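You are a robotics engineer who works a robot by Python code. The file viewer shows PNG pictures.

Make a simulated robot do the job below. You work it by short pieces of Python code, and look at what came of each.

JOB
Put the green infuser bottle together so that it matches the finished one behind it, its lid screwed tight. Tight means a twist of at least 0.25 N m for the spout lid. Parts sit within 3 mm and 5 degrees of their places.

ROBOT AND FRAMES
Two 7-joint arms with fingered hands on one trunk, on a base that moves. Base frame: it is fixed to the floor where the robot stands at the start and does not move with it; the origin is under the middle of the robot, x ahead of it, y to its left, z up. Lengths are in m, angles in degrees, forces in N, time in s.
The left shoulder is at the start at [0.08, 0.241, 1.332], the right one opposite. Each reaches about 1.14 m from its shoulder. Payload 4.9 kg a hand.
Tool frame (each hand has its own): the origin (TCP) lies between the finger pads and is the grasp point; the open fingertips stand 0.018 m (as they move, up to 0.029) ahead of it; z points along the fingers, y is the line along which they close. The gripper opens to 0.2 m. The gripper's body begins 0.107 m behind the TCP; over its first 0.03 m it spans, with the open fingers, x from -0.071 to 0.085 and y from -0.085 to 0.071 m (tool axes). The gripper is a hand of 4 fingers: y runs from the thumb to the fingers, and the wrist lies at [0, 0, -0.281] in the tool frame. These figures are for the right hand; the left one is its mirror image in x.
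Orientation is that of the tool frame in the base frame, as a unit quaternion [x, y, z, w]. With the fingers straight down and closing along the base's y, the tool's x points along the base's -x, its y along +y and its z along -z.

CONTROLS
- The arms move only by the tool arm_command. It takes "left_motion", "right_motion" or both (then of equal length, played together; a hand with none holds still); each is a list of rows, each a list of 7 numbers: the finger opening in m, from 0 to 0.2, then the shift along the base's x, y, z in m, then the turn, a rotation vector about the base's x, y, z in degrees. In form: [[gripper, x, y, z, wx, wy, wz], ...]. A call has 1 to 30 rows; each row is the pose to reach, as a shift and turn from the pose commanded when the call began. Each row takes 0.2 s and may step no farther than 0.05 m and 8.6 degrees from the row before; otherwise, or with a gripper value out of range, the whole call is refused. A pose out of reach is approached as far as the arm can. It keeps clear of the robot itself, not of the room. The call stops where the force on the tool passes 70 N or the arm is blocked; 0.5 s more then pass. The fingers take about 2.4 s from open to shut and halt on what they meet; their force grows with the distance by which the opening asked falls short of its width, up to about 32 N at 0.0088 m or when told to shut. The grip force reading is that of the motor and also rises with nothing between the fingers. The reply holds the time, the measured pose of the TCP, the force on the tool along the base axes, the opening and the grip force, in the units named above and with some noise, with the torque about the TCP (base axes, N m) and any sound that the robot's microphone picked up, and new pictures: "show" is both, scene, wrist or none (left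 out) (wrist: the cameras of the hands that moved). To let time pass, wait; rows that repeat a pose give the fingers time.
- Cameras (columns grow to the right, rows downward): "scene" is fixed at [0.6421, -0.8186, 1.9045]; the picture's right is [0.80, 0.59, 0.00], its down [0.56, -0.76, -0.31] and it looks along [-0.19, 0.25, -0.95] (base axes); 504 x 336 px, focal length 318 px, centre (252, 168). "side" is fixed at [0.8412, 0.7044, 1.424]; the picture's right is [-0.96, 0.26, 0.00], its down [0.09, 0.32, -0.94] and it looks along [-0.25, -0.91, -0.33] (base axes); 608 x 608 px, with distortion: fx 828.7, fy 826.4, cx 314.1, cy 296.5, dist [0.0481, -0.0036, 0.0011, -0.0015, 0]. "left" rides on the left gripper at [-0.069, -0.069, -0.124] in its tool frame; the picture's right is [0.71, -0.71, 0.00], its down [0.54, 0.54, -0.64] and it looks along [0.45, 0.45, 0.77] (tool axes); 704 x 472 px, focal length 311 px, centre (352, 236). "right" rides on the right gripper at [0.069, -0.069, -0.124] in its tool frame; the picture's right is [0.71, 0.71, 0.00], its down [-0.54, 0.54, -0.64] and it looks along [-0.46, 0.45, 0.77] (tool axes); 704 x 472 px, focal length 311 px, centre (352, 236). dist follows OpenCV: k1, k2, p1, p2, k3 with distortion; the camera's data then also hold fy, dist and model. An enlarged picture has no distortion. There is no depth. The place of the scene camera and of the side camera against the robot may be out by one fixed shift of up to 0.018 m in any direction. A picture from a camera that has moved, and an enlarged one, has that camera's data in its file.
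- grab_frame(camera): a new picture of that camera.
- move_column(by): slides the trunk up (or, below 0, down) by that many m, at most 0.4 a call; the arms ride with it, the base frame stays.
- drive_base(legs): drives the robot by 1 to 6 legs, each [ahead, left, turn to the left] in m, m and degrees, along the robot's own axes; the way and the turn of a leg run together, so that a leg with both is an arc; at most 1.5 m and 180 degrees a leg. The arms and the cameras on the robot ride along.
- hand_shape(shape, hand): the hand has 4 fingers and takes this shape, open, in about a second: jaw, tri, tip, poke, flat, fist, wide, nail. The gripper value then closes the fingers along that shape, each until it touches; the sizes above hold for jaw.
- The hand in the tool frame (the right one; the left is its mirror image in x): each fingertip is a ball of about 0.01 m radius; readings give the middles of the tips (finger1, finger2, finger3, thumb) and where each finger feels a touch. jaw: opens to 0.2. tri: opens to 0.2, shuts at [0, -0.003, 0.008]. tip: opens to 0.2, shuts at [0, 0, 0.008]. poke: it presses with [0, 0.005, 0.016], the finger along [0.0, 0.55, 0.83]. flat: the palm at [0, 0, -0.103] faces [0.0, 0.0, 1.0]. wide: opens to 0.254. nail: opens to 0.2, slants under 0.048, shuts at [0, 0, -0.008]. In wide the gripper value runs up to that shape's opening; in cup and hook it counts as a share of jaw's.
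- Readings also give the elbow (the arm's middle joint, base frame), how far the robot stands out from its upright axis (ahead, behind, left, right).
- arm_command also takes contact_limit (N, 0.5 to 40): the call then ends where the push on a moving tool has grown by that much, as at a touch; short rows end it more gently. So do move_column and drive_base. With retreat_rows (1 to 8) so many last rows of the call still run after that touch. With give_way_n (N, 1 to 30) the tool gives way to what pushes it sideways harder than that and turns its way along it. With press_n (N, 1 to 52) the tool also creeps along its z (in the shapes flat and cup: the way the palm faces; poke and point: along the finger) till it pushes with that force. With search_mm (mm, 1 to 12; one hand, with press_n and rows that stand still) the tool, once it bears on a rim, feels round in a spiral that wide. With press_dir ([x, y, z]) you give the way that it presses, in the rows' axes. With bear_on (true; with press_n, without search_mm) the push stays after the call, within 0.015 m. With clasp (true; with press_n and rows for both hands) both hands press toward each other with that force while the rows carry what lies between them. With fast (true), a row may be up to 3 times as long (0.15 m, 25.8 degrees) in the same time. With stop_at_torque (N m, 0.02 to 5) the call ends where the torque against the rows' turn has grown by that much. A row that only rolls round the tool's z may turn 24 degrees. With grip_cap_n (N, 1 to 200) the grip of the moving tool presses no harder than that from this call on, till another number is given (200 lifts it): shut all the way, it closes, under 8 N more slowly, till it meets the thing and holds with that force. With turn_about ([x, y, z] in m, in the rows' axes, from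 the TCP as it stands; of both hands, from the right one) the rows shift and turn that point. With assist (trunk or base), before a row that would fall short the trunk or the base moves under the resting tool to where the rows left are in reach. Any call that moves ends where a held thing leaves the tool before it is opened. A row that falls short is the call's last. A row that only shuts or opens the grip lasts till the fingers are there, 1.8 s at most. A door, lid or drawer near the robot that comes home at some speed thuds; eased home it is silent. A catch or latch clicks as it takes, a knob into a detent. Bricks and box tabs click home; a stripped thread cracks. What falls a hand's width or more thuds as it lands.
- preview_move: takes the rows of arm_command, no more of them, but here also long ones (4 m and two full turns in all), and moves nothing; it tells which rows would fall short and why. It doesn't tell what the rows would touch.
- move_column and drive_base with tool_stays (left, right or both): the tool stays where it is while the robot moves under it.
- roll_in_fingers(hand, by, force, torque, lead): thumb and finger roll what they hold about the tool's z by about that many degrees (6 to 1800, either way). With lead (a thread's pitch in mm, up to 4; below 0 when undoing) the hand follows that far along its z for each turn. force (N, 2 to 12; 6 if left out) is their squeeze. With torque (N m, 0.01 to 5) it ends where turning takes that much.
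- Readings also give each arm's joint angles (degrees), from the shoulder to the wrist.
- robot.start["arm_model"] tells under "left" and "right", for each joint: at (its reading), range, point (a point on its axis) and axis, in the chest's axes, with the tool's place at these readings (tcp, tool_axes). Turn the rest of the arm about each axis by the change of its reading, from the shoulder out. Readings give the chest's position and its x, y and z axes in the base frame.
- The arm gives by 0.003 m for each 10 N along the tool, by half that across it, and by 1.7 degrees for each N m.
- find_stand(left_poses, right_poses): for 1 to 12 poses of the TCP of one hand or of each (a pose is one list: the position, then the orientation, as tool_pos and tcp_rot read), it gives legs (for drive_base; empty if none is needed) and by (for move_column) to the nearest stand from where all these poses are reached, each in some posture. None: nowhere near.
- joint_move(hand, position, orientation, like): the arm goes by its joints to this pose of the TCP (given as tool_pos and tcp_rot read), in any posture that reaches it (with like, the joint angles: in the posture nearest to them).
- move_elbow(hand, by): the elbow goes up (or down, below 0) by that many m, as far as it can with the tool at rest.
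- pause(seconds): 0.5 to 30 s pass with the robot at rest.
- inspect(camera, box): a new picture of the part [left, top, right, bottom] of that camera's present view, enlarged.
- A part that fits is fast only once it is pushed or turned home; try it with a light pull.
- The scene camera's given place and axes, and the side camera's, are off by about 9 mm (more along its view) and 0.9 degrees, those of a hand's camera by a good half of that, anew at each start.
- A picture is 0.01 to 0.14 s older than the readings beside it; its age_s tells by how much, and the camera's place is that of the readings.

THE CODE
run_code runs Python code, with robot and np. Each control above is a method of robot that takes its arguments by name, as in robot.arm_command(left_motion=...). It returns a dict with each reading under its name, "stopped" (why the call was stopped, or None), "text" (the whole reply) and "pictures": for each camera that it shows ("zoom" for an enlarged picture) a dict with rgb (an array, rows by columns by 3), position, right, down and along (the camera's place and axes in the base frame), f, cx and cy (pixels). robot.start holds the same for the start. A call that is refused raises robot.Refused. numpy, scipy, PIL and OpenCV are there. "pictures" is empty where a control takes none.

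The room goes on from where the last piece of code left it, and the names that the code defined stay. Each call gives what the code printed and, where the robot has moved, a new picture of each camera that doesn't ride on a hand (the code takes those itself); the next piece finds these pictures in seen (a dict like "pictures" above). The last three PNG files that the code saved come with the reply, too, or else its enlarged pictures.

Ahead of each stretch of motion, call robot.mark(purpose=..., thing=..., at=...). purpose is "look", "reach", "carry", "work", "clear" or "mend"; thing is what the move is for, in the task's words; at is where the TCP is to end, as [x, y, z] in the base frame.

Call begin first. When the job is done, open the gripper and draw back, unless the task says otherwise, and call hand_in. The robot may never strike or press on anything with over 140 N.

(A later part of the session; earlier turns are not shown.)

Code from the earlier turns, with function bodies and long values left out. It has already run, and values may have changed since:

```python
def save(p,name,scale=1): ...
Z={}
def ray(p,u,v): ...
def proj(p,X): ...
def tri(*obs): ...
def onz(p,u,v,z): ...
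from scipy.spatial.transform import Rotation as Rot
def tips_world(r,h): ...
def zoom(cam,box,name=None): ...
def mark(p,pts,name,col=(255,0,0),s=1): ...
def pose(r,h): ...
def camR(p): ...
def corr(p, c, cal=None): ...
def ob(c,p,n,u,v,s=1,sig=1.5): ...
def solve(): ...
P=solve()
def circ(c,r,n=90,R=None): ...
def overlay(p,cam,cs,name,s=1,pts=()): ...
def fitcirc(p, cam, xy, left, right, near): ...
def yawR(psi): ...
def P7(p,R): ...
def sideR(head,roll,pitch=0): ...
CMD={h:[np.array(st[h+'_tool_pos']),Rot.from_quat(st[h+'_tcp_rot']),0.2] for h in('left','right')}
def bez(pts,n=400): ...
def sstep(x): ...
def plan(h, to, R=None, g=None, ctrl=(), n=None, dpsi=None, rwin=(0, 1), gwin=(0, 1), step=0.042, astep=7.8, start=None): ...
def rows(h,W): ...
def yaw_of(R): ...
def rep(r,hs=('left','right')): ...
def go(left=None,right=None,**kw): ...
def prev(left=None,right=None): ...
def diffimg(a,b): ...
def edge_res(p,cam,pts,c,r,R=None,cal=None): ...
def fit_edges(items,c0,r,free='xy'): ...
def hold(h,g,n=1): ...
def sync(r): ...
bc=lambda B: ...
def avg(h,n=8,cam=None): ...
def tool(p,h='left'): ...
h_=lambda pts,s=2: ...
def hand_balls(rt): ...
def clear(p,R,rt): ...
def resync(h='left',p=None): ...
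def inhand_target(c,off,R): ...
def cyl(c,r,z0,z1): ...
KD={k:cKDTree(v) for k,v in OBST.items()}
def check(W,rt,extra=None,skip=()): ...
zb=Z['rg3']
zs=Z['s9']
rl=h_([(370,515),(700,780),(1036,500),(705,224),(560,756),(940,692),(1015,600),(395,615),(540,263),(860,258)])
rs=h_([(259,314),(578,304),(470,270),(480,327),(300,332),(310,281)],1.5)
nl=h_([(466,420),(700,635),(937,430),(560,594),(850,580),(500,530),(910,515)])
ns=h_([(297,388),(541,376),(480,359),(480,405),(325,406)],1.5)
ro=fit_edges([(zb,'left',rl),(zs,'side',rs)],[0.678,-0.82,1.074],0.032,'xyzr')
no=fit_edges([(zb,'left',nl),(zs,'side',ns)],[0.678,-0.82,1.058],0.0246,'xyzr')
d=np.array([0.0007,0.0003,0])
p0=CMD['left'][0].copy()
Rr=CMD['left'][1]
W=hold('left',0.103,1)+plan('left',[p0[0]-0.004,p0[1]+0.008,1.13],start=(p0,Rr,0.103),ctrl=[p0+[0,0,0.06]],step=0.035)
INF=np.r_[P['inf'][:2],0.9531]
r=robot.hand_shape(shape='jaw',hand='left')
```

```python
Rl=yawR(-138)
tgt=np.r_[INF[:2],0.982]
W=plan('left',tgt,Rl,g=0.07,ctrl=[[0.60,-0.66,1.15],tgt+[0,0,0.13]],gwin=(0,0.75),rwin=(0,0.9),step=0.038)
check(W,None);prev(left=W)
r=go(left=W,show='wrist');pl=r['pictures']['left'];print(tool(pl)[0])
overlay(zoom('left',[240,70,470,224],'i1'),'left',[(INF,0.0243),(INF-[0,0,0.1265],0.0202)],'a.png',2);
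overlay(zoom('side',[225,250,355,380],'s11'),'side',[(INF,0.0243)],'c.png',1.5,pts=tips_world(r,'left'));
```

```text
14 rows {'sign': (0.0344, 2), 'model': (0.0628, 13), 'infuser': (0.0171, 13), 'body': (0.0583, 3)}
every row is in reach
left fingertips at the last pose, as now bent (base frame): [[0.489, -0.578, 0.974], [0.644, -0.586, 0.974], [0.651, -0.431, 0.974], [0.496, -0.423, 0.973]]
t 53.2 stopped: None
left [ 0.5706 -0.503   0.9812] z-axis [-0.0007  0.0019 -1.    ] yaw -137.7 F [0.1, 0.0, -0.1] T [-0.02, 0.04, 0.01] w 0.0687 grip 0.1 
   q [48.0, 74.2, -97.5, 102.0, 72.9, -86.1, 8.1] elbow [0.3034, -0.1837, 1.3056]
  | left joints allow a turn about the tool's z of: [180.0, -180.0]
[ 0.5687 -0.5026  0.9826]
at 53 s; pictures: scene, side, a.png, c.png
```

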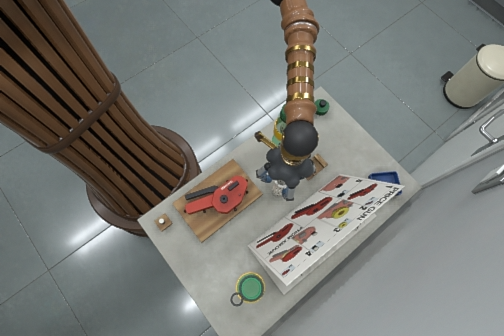

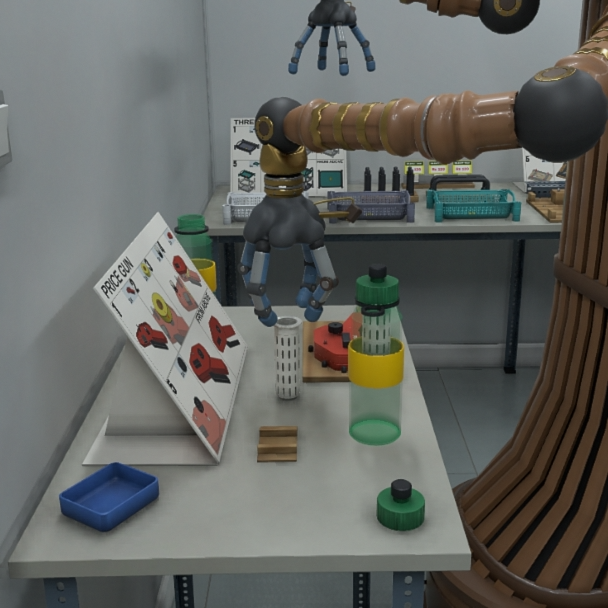

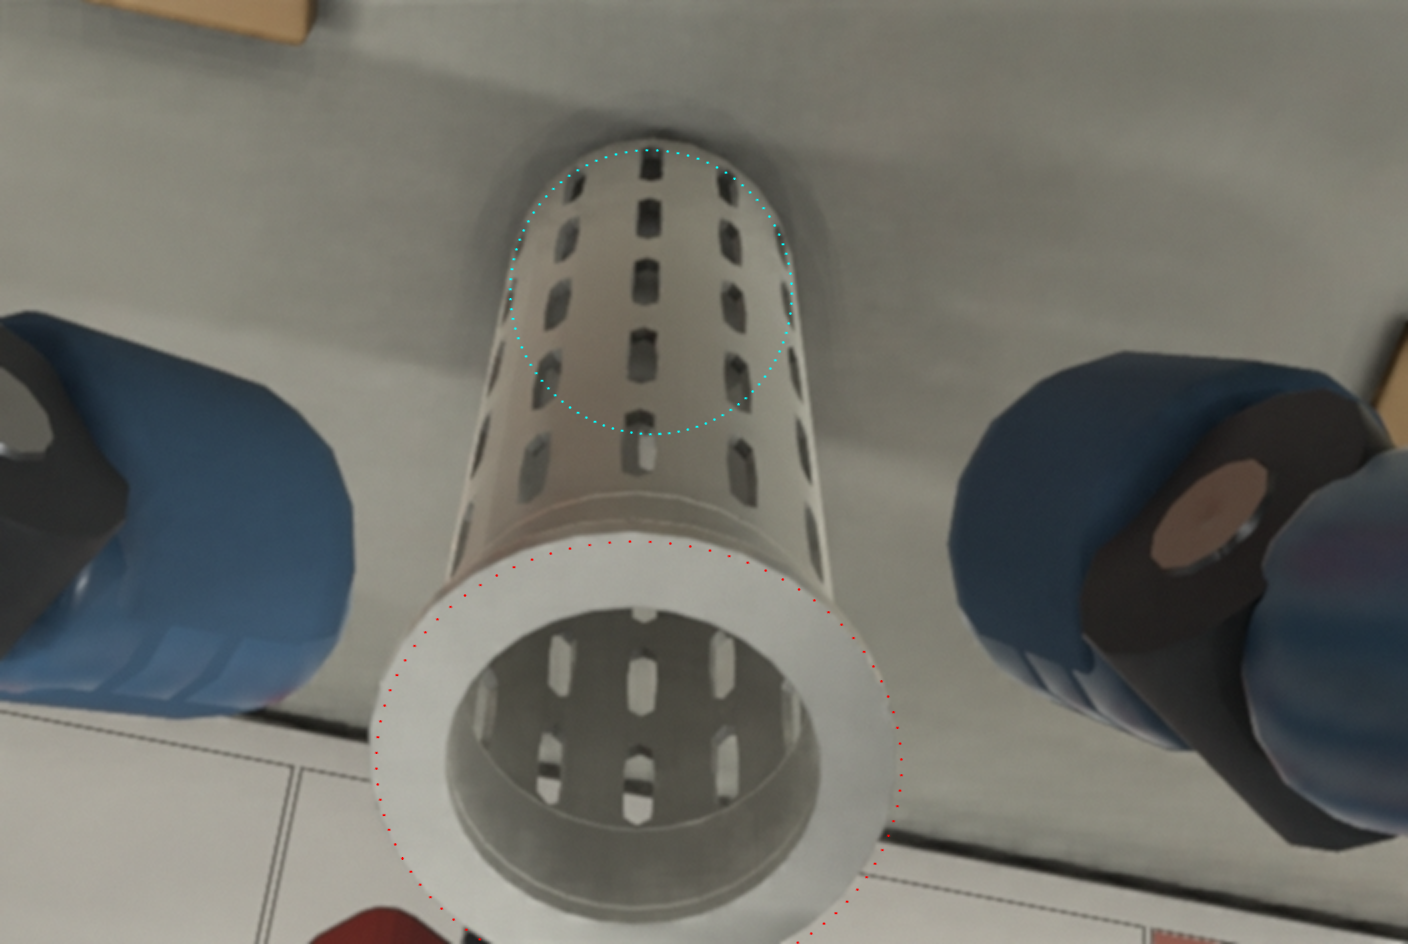

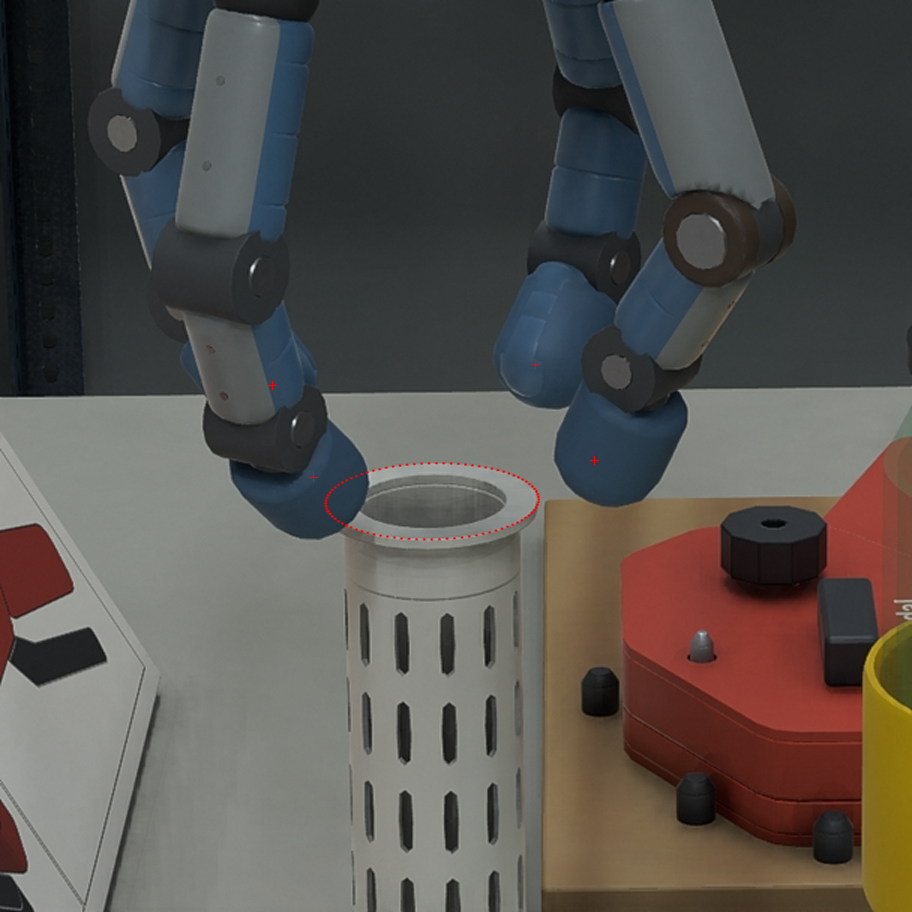

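```python
zb=Z['i1'];t,R=tool(zb)
x,e=fit_edges([(zb,'left',h_([(370,745),(635,536),(897,765),(450,585),(820,595),(440,912),(830,918)]))],INF,0.0243,'xyr')
print(x,e,'seen offset',x[:3]-t,'by reading',INF-np.array(r['left_tool_pos']))
d=0.6*(x[:3]-t)+0.4*(INF-np.array(r['left_tool_pos']));print(d)
p0=CMD['left'][0].copy()
tgt=p0+[d[0],d[1],d[2]-0.0015+0.008]
W=plan('left',tgt,g=0.06,ctrl=[p0+[d[0],d[1],-0.005]],n=4)
r=go(left=W,show='wrist')
z2=zoom('left',[240,90,470,244],'i2');t,R=tool(z2);print(t)
overlay(z2,'left',[(t+R.apply([0,0,0.0065]),0.0243)],'a.png',2);
overlay(zoom('side',[235,270,345,380],'s11'),'side',[(INF,0.0243)],'c.png',1.5,pts=tips_world(r,'left'));
```

```text
[ 0.5692 -0.5048  0.9531  0.0247] 1.72 seen offset [ 0.0005 -0.0022 -0.0295] by reading [-0.0009 -0.0014 -0.0281]
[-0.0001 -0.0019 -0.0289]
t 54.5 stopped: None
left [ 0.5694 -0.5053  0.9597] z-axis [-0.0007  0.0019 -1.    ] yaw -137.7 F [-0.5, -0.3, 0.1] T [0.01, 0.03, 0.0] w 0.0605 grip 0.6 
   q [47.6, 72.6, -98.7, 100.8, 71.1, -85.0, 7.8] elbow [0.3012, -0.1887, 1.2941]
  | left joints allow a turn about the tool's z of: [180.0, -180.0]
[ 0.5688 -0.5058  0.9598]
at 54 s; pictures: scene, side, a.png, c.png
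```

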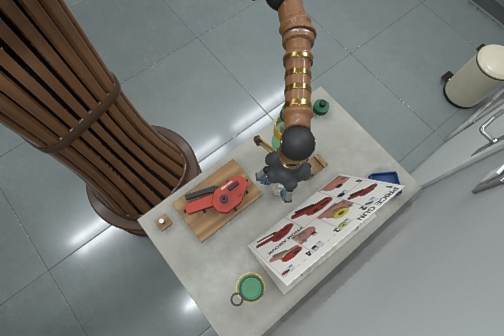

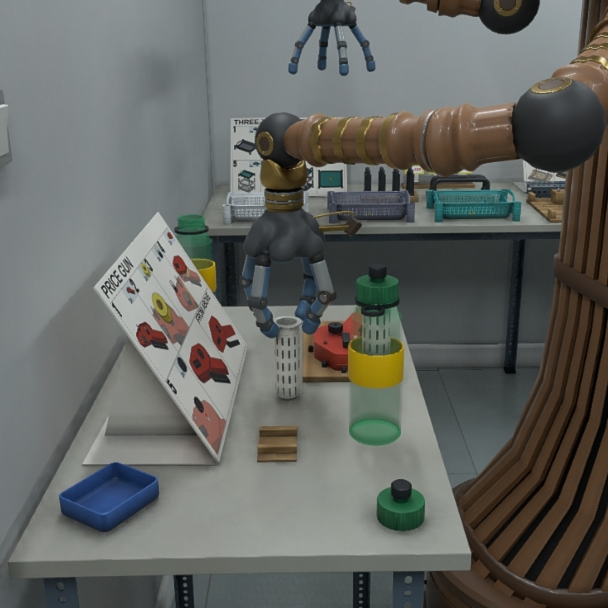

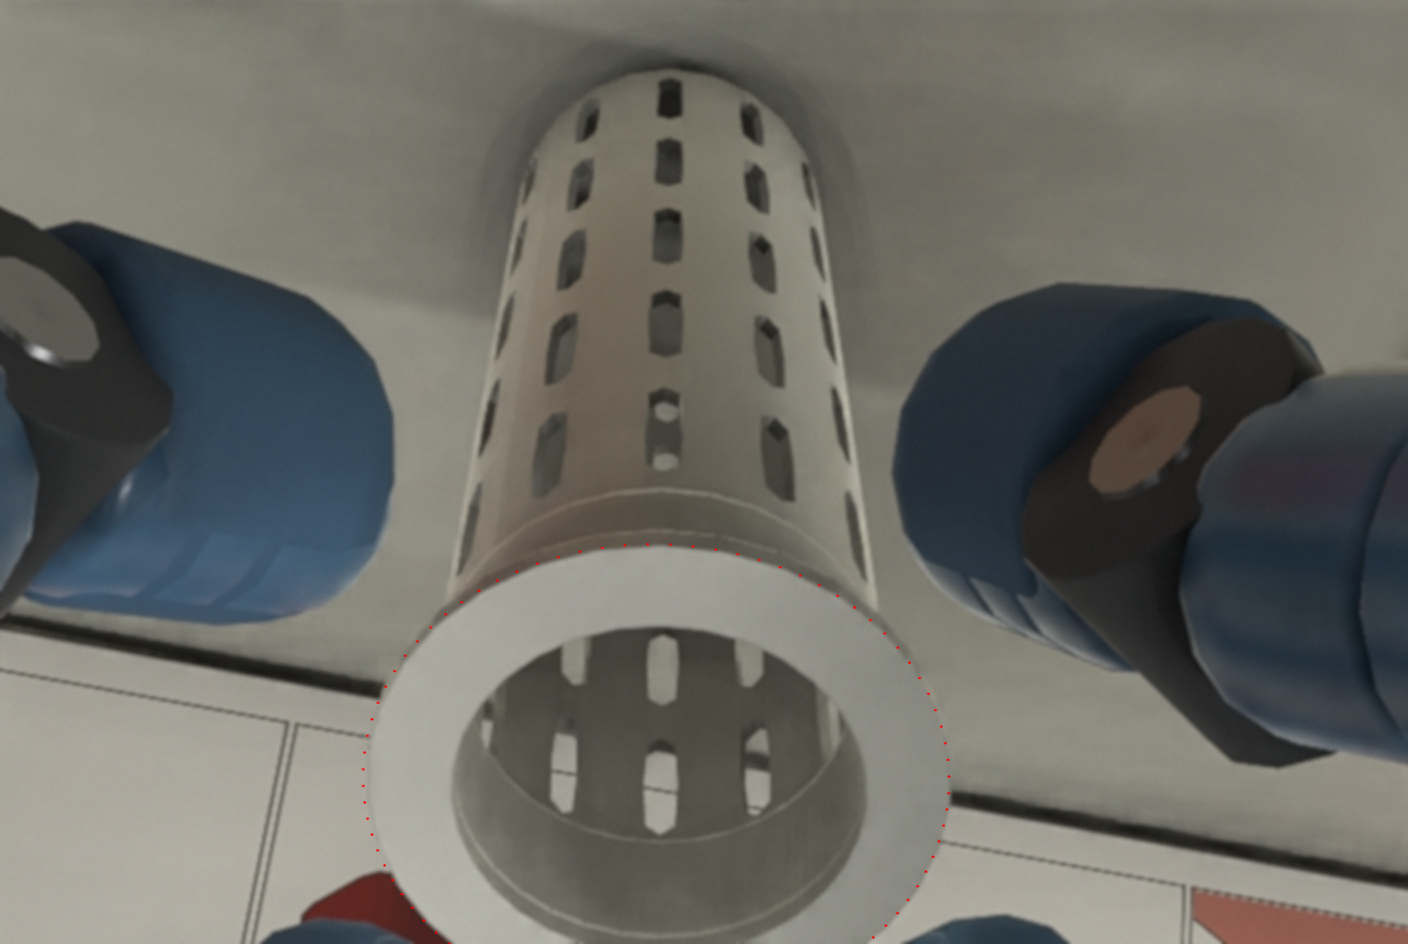

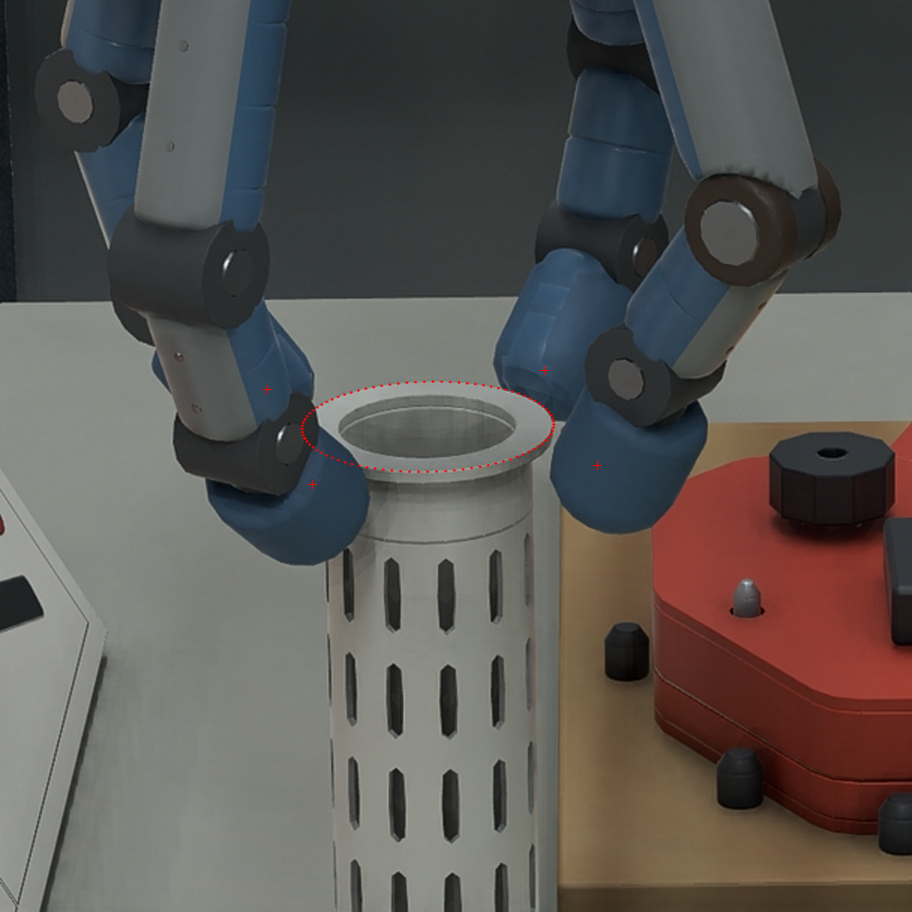

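```python
r=go(left=hold('left',0.03),grip_cap_n=8,show='wrist');print(r['left_fingertips'])
z2=zoom('left',[230,100,482,269],'i3');t,R=tool(z2);print(t)
overlay(z2,'left',[(t+R.apply([0,0,0.0065]),0.0243),(INF-[0,0,0.1265],0.0202)],'a.png',2);
overlay(zoom('side',[225,280,355,410],'s11'),'side',[(INF,0.0243),(INF-[0,0,0.1265],0.0202)],'c.png',1.5,pts=tips_world(r,'left'));
```

```text
t 55.7 stopped: None
left [ 0.5694 -0.5053  0.9597] z-axis [-0.0007  0.0019 -1.    ] yaw -137.7 F [-0.5, -0.3, 0.2] T [0.0, 0.02, 0.02] w 0.0405 grip 7.6 
   q [47.6, 72.6, -98.7, 100.9, 71.1, -85.0, 7.8] elbow [0.3012, -0.1887, 1.2941]
  | left_touch: [[-0.0252, -0.001, 0.0086], [-0.0014, 0.0249, 0.0087], [0.0238, 0.0014, 0.0076], [0.0015, -0.0232, 0.0078]]
  | left joints allow a turn about the tool's z of: [180.0, -180.0]
[[-0.0325, -0.001, 0.008], [0.0001, 0.0318, 0.0086], [0.0314, 0.0006, 0.0081], [0.0002, -0.0299, 0.008]]
[ 0.5687 -0.5058  0.9598]
at 56 s; pictures: scene, side, a.png, c.png
```

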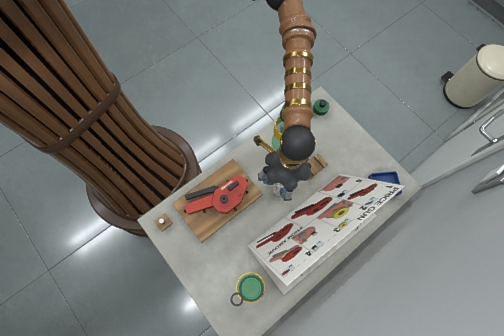

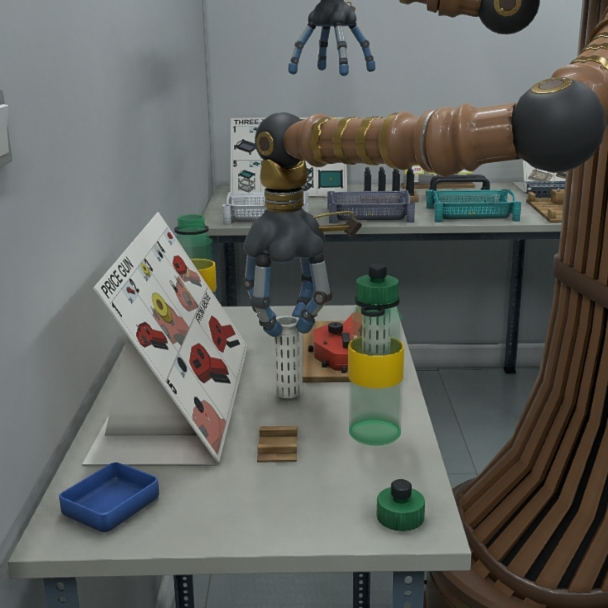

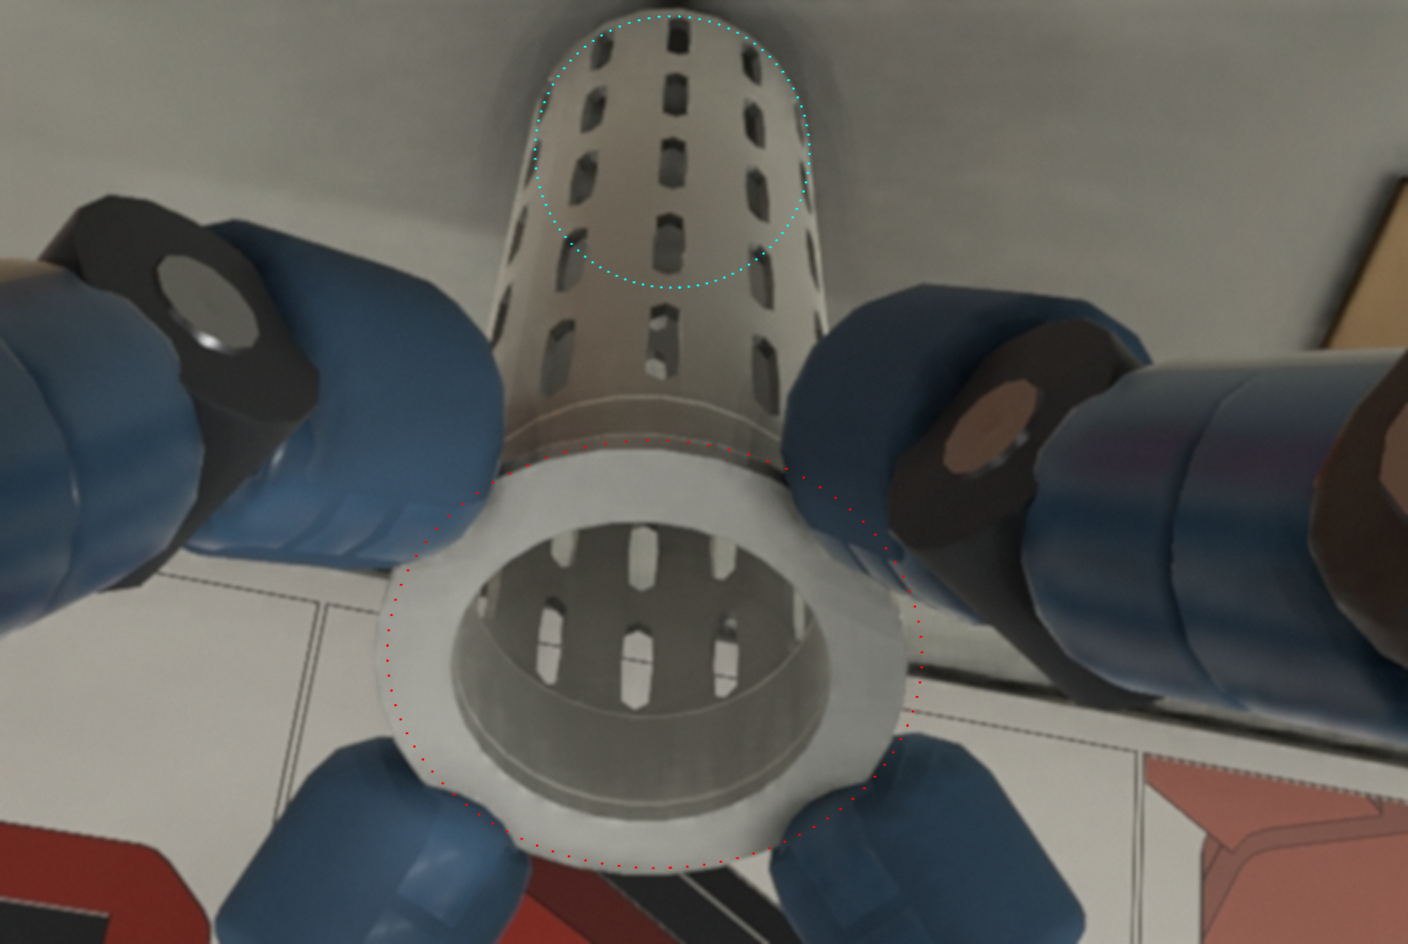

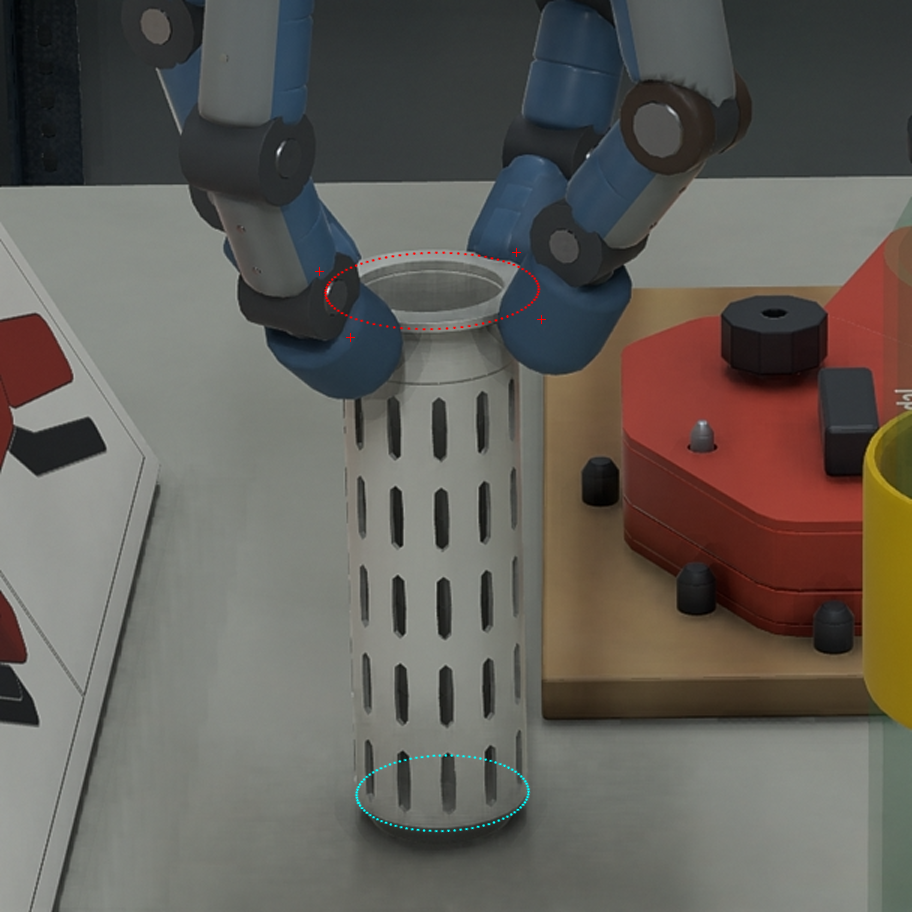

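```python
BODY=np.array([0.6783,-0.819,1.058])
p0=CMD['left'][0].copy();Rr=CMD['left'][1]
tgt=np.r_[BODY[:2]-(INF[:2]-p0[:2]),1.212];print(tgt)
ex=np.array([[0,0,z,0.021] for z in np.linspace(0.02,0.122,8)])
W=plan('left',tgt,ctrl=[p0+[0,0,0.18],[0.59,-0.62,1.26],tgt+[0,0,0.03]],step=0.036)
check(W,0.032,extra=ex,skip=['infuser']);prev(left=W)
robot.mark(purpose='carry',thing='infuser into the bottle',at=[float(tgt[0]),float(tgt[1]),1.067])
r=go(left=W,show='wrist');print(r['left_fingertips'])
z2=zoom('left',[226,60,478,229],'i4');t,R=tool(z2);print(t)
save(z2,'a.png',2)
save(zoom('side',[125,125,265,265],'s12'),'c.png',1.5)
save(zoom('left',[230,100,482,269],'i5'),'b.png',2)
```

```text
[ 0.6782 -0.8209  1.212 ]
17 rows {'sign': (0.0621, 14), 'model': (0.0692, 0), 'body': (0.009, 16)}
every row is in reach
left fingertips at the last pose, as now bent (base frame): [[0.654, -0.842, 1.204], [0.7, -0.845, 1.203], [0.701, -0.8, 1.204], [0.658, -0.799, 1.204]]
t 59.7 stopped: None
left [ 0.6784 -0.8212  1.2118] z-axis [-0.0007  0.0019 -1.    ] yaw -137.7 F [-0.1, 0.4, -0.3] T [0.0, -0.02, 0.02] w 0.04 grip 8.4 
   q [4.3, 91.8, -82.7, 64.2, 88.2, -97.2, 12.3] elbow [0.431, -0.4832, 1.4439]
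  | left_touch: [[-0.0254, -0.0012, 0.0076], [-0.0008, 0.0245, 0.0089], [0.0227, 0.0007, 0.0078], [0.0009, -0.0234, 0.0076]]
  | left joints allow a turn about the tool's z of: [180.0, -160.0]
[[-0.0314, -0.0003, 0.0086], [0.0001, 0.0318, 0.0086], [0.0304, 0.0, 0.0091], [0.0002, -0.0299, 0.008]]
[ 0.6771 -0.8219  1.2128]
at 60 s; pictures: scene, side, a.png, c.png, b.png
```

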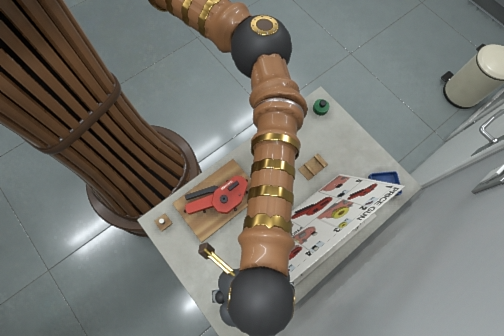

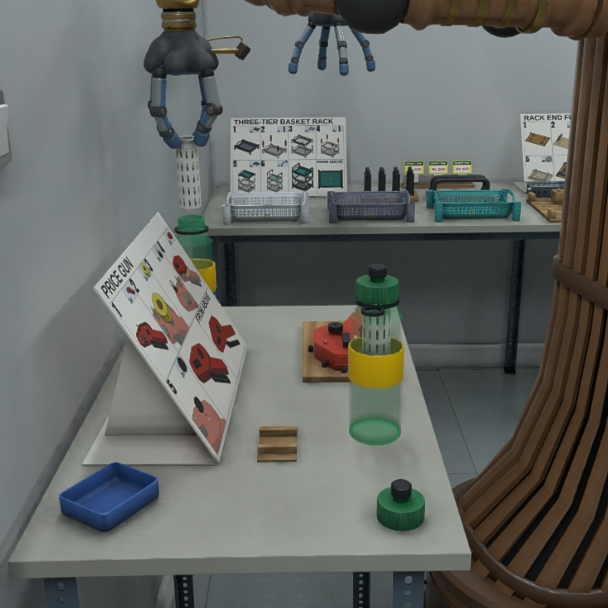

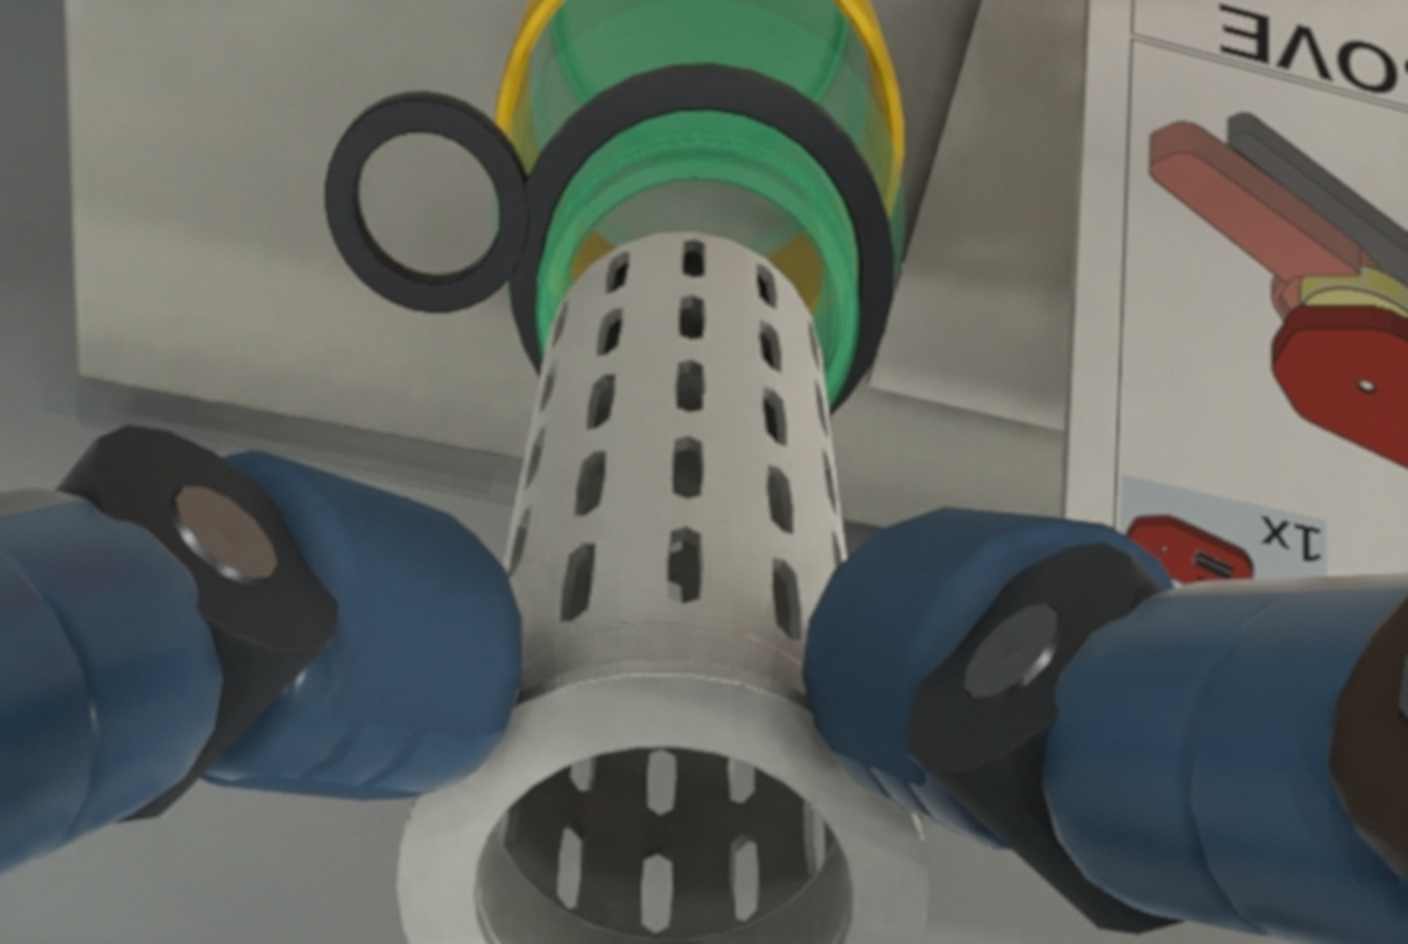

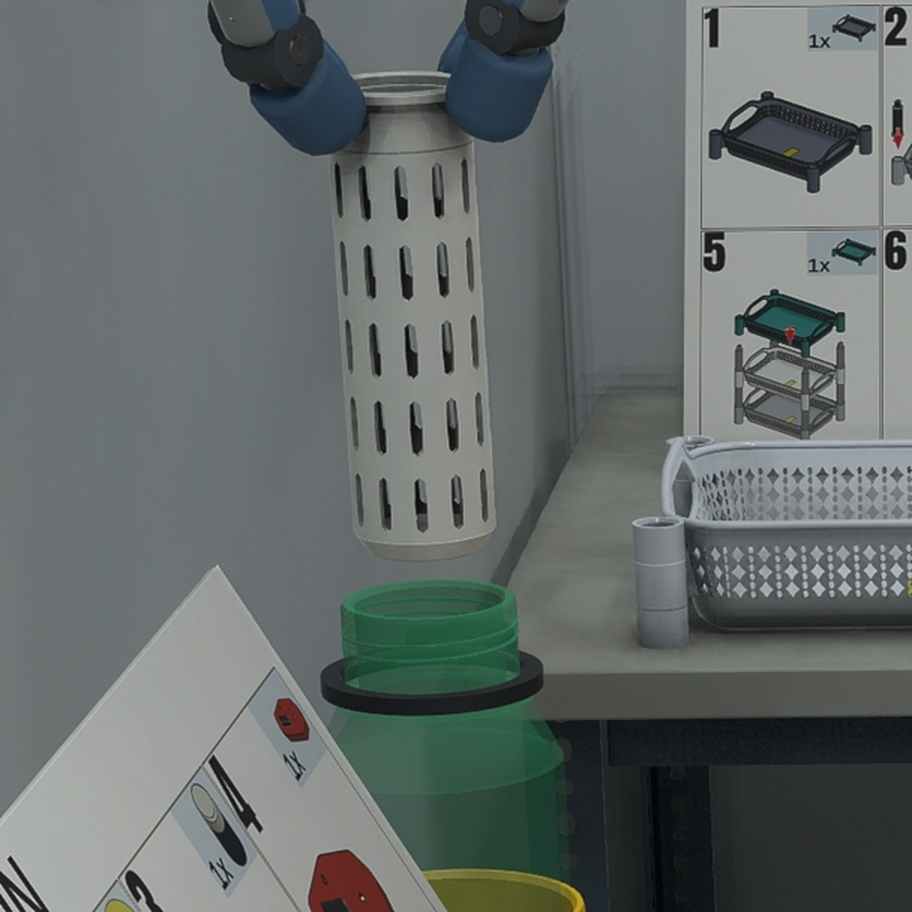

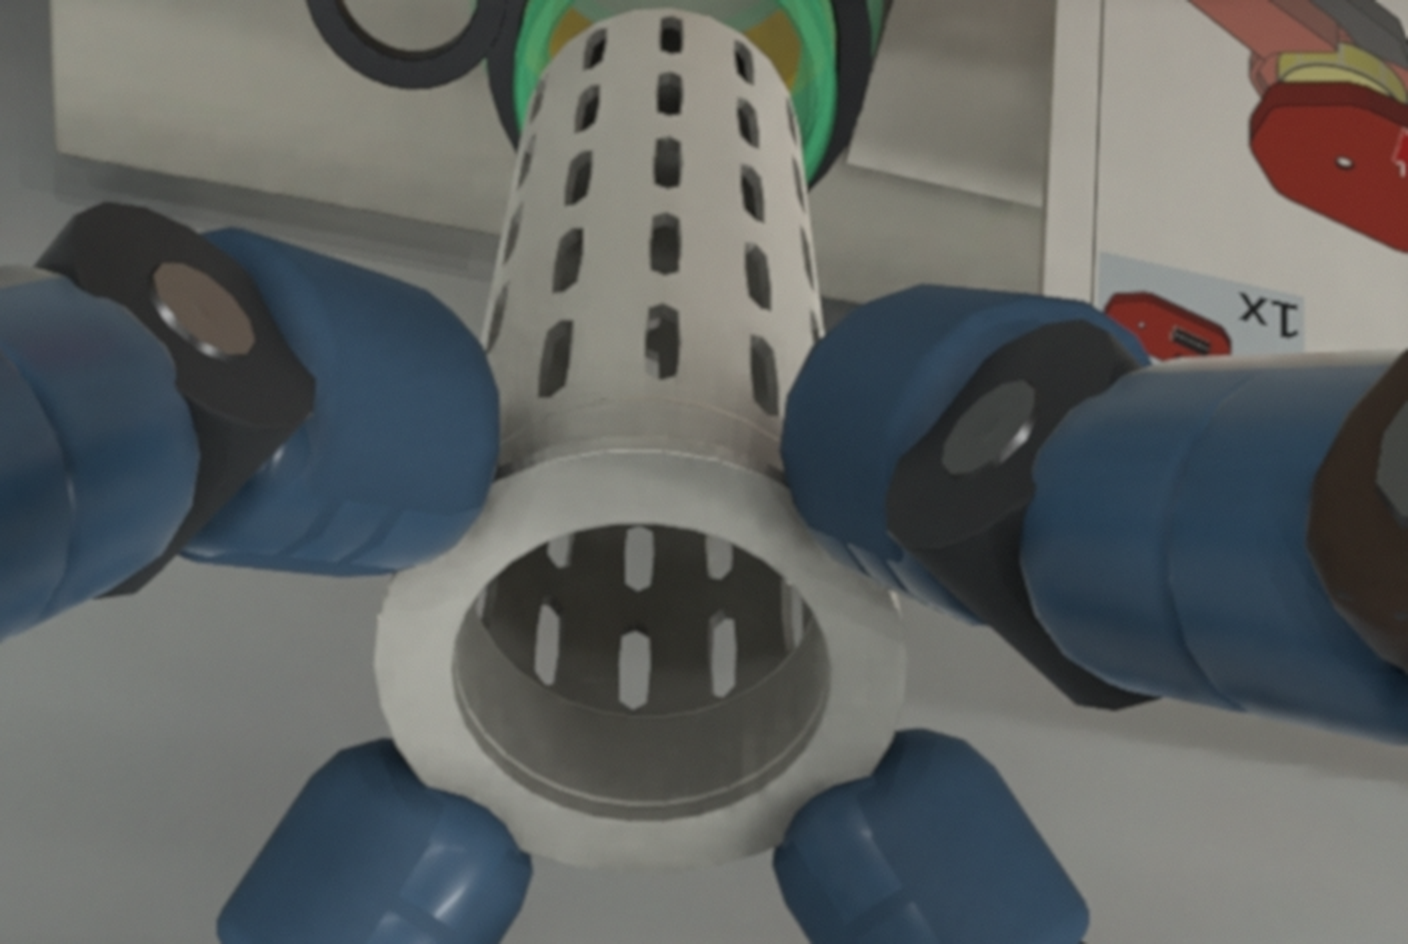

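```python
za,zb,zs=Z['i4'],Z['i5'],Z['s12']
bore=fit_edges([(za,'left',h_([(697,179),(574,280),(822,290),(620,205),(775,208)])),(zs,'side',h_([(355,603),(503,596),(430,586),(430,615)],1.5))],BODY,0.021,'xyzr');print('bore',bore)
low=fit_edges([(za,'left',h_([(688,232),(600,265),(775,263),(560,315),(812,318)])),(zs,'side',h_([(355,532),(496,526),(427,544)],1.5))],[*BODY[:2],1.079],0.0202,'xyzr');print('tube low',low)
top=fit_edges([(zb,'left',h_([(375,655),(907,665),(640,450),(640,868),(540,470),(750,472)])),(zs,'side',h_([(402,72),(402,95)],1.5))],[*BODY[:2],1.2055],0.0245,'xyzr');print('flange',top)
print('inner',fit_edges([(zb,'left',h_([(453,665),(830,672),(640,524),(640,820)]))],top[0][:3],0.0172,'xyr'))
qs=corr(zs,'side')
for z,uL,uR,v in[(1.19,331,475,155),(1.079,355,496,528),(1.052,342,518,620)]:
    c=proj(qs,[*BODY[:2],z])[0]*1.5;print(z,c,(uL+uR)/2-c[0],'mm',((uL+uR)/2-c[0])/1.5/qs['f']*1.52*1000)
```

```text
bore (array([ 0.6778, -0.8202,  1.057 ,  0.0208]), 1.71)
tube low (array([ 0.678 , -0.8216,  1.078 ,  0.0202]), 0.57)
flange (array([ 0.6793, -0.8232,  1.2045,  0.0244]), 1.12)
inner (array([ 0.6794, -0.8232,  1.2045,  0.0174]), 0.47)
1.19 [403.1451 137.7534] -0.14510463285284914 mm -0.040905625463441585
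1.079 [425.9622 526.9249] -0.46215711619066724 mm -0.13028409588638776
1.052 [431.3495 618.8128] -1.3495290036221377 mm -0.38043808036233046
at 60 s; pictures: none, as the robot has not moved
```

```python
p0=CMD['left'][0].copy();R0_=CMD['left'][1]
Rn=Rot.from_euler('x',-0.6,degrees=True)*R0_
d=np.array([0.0002,0.0027,0])
W=plan('left',p0+d+[0,0,-0.008],Rn,n=2)
W+=plan('left',p0+d+[0,0,-0.147],start=(W[-1][0],Rn,W[-1][2]),n=12)
r=go(left=W,contact_limit=3.5,show='wrist');print(r['left_fingertips'])
save(zoom('left',[212,110,492,298],'i6'),'a.png',2)
overlay(zoom('side',[140,180,260,300],'s13'),'side',[(np.r_[BODY[:2],1.0577],0.0247)],'c.png',1.5);
```

```text
t 66.6 stopped: stopped in row 14 (left hand): the force on the tool changed by as much as was asked; the commanded pose now lies on the row's line, as far along as the tool got
left [ 0.6785 -0.8184  1.0678] z-axis [-0.0027 -0.0096 -0.9999] yaw -137.9 F [0.6, -0.4, 1.8] T [0.02, -0.01, -0.02] w 0.0392 grip 8.6 
   q [5.2, 81.9, -87.2, 64.5, 81.8, -88.4, 11.6] elbow [0.4295, -0.4763, 1.3663]
  | left_touch: [[-0.0245, -0.0013, 0.0084], [-0.0006, 0.0256, 0.008], [0.0241, 0.0005, 0.0089], [0.0009, -0.022, 0.009]]
  | left joints allow a turn about the tool's z of: [180.0, -160.0]
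  | stopped in row 14 (left hand): the force on the tool changed by as much as was asked; the commanded pose now lies on the row's line, as far along as the tool got
[[-0.0309, -0.0002, 0.0083], [0.0001, 0.0318, 0.0086], [0.0304, 0.0, 0.0091], [-0.0001, -0.0296, 0.0083]]
at 67 s; pictures: scene, side, a.png, c.png
```

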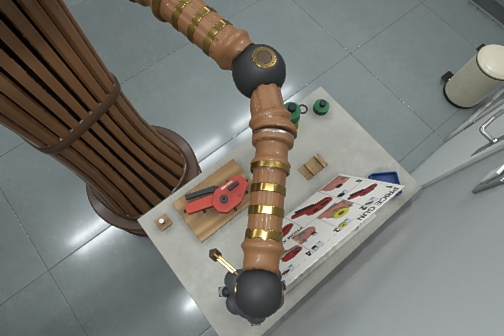

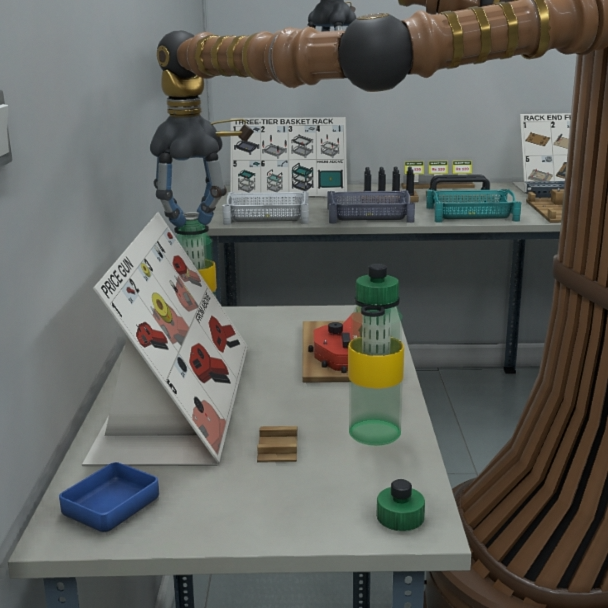

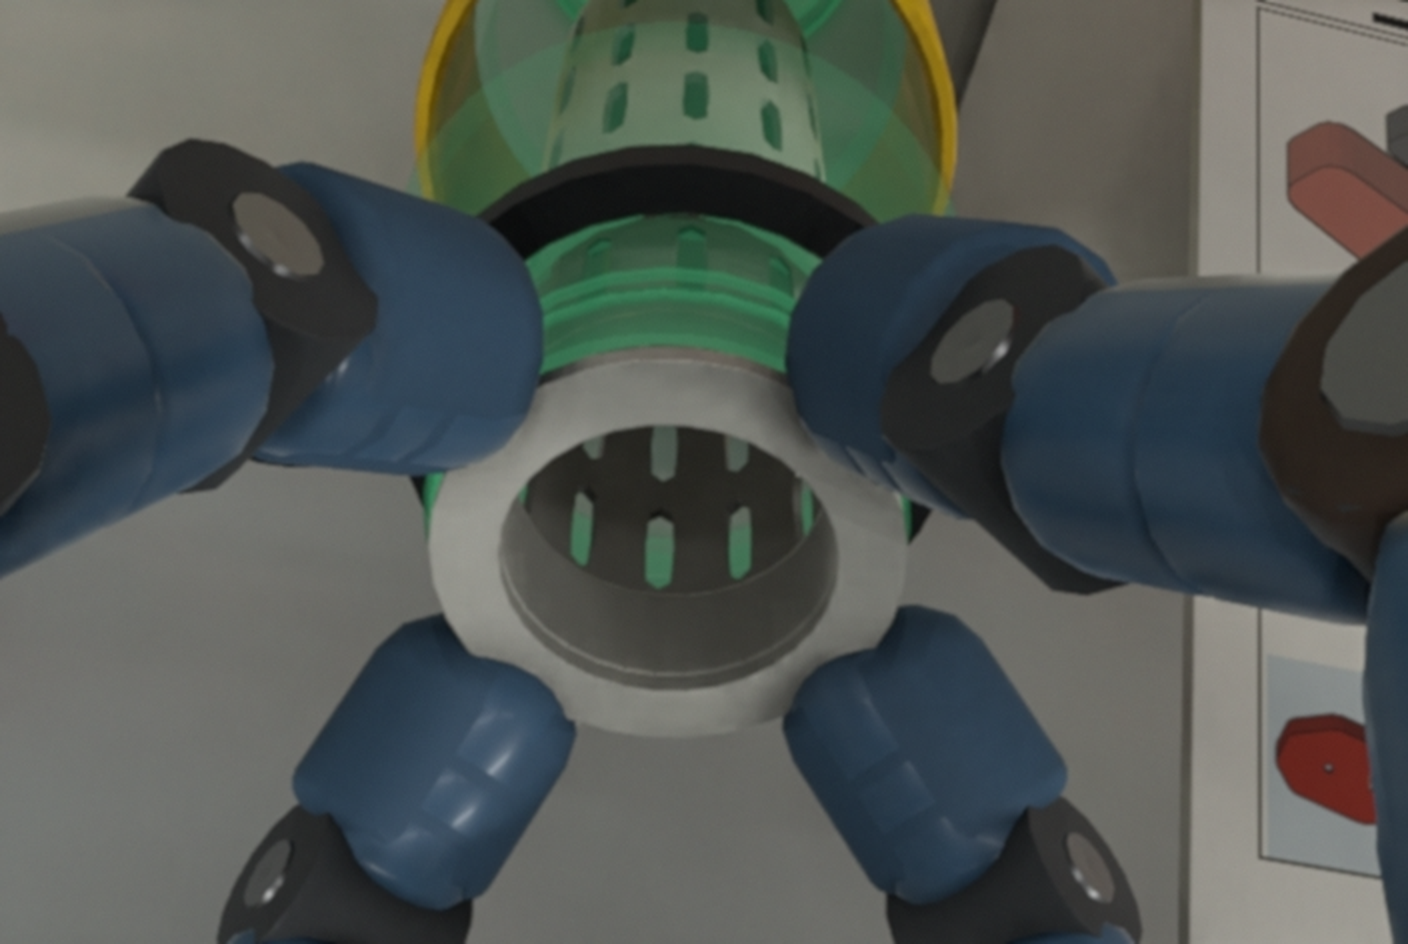

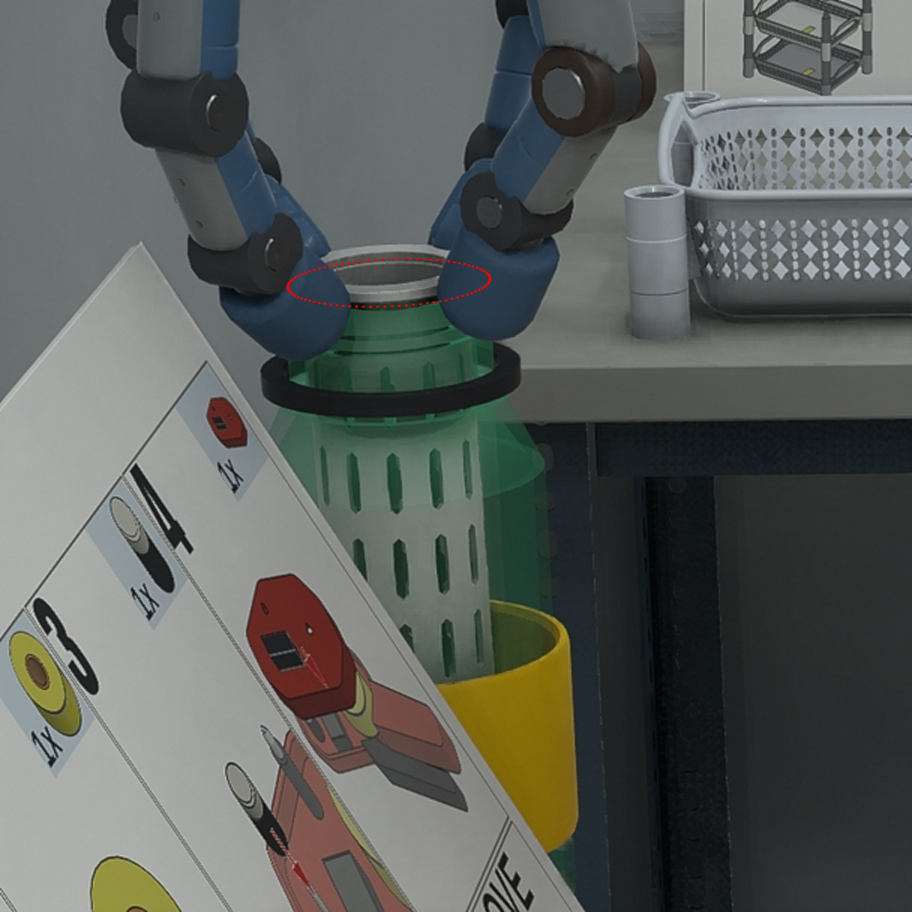

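```python
sync(r);CMD['left'][2]=0.03;CMD['right'][2]=0.2
LID=np.r_[P['lid'][:2],0.8461]
Rg=sideR(31,-45);fw=Rg.apply([0,0,1])
GR=np.r_[BODY[:2],0.938]-fw*0.007
pre=GR-fw*0.10
pL=CMD['left'][0].copy()
n=27
up=pL+[0,0,0.05]
WL=plan('left',np.r_[LID[:2],0.90],yawR(15),g=0.085,ctrl=[pL+[0,0,0.16],[0.62,-0.52,1.19],[0.53,-0.16,1.22],np.r_[LID[:2],1.10]],start=(pL,CMD['left'][1],0.062),n=n,rwin=(0.05,0.95),gwin=(0.2,0.8))
pR=CMD['right'][0].copy()
WR=plan('right',pre,Rg,g=0.15,ctrl=[[0.33,-1.25,1.22],pre-fw*0.14+[0,0,0.04]],n=n,rwin=(0,0.85))
for W in(WL,WR):
    print('step',max(np.linalg.norm(a[0]-b[0]) for a,b in zip(W[1:],W[:-1])),max(np.degrees((a[1]*b[1].inv()).magnitude()) for a,b in zip(W[1:],W[:-1])))
check(WL,None,skip=['infuser']);print(np.degrees(WR[-1][3]))
prev(left=WL,right=WR)
def hb_r(rt):
    H=hand_balls(rt);H[:,0]*=-1;return H
print('right lowest',[round(float((w[0]+w[1].apply(hb_r(w[2]/2+0.01)[:,:3]))[:,2].min()),3) for w in WR[::3]])
for k in('sign','body'):
    H=hb_r(0.085);print(k,min((KD[k].query(GR-fw*s+Rg.apply(H[:,:3]))[0]-H[:,3]).min() for s in np.linspace(0,0.1,11)))
for rt in(0.0375,0.047):
    print('lid turn clearance',rt,[round(min(clear(np.r_[BODY[:2],z],yawR(p),rt) for p in range(0,90,3)),4) for z in(1.061,1.068,1.08,1.09)])
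```

```text
step 0.038812959728088556 7.079114059383024
step 0.03695276435504758 5.51486018111743
27 rows {'sign': (0.0093, 0), 'model': (0.0537, 20), 'body': (0.0056, 0)}
[-11.8661 -95.0719  58.9703]
right hand would fall short: row 17, 18, 19, 20, 21, 22, 23, 24, 25, 26, 27 (row 17: joint 3, 6 at its end (1 is at the shoulder); short by 0.007 m and 1.0 degrees; another posture of the arm reaches the last pose; with assist the robot looks for a place from which the rows are in reach)
left fingertips at the last pose, as now bent (base frame): [[0.541, -0.126, 0.892], [0.502, -0.104, 0.891], [0.482, -0.142, 0.892], [0.518, -0.162, 0.892]]
right fingertips at the last pose, as now bent (base frame): [[0.631, -0.935, 0.862], [0.552, -0.802, 0.862], [0.552, -0.802, 1.016], [0.631, -0.935, 1.017]]
right lowest [1.263, 1.227, 1.175, 1.121, 1.068, 1.017, 0.969, 0.919, 0.875]
sign 0.02692340177972856
body 0.007991097036613064
lid turn clearance 0.0375 [np.float64(0.0083), np.float64(0.0105), np.float64(0.0144), np.float64(0.0181)]
lid turn clearance 0.047 [np.float64(0.0023), np.float64(0.0043), np.float64(0.0079), np.float64(0.0128)]
at 67 s; pictures: scene, side
```

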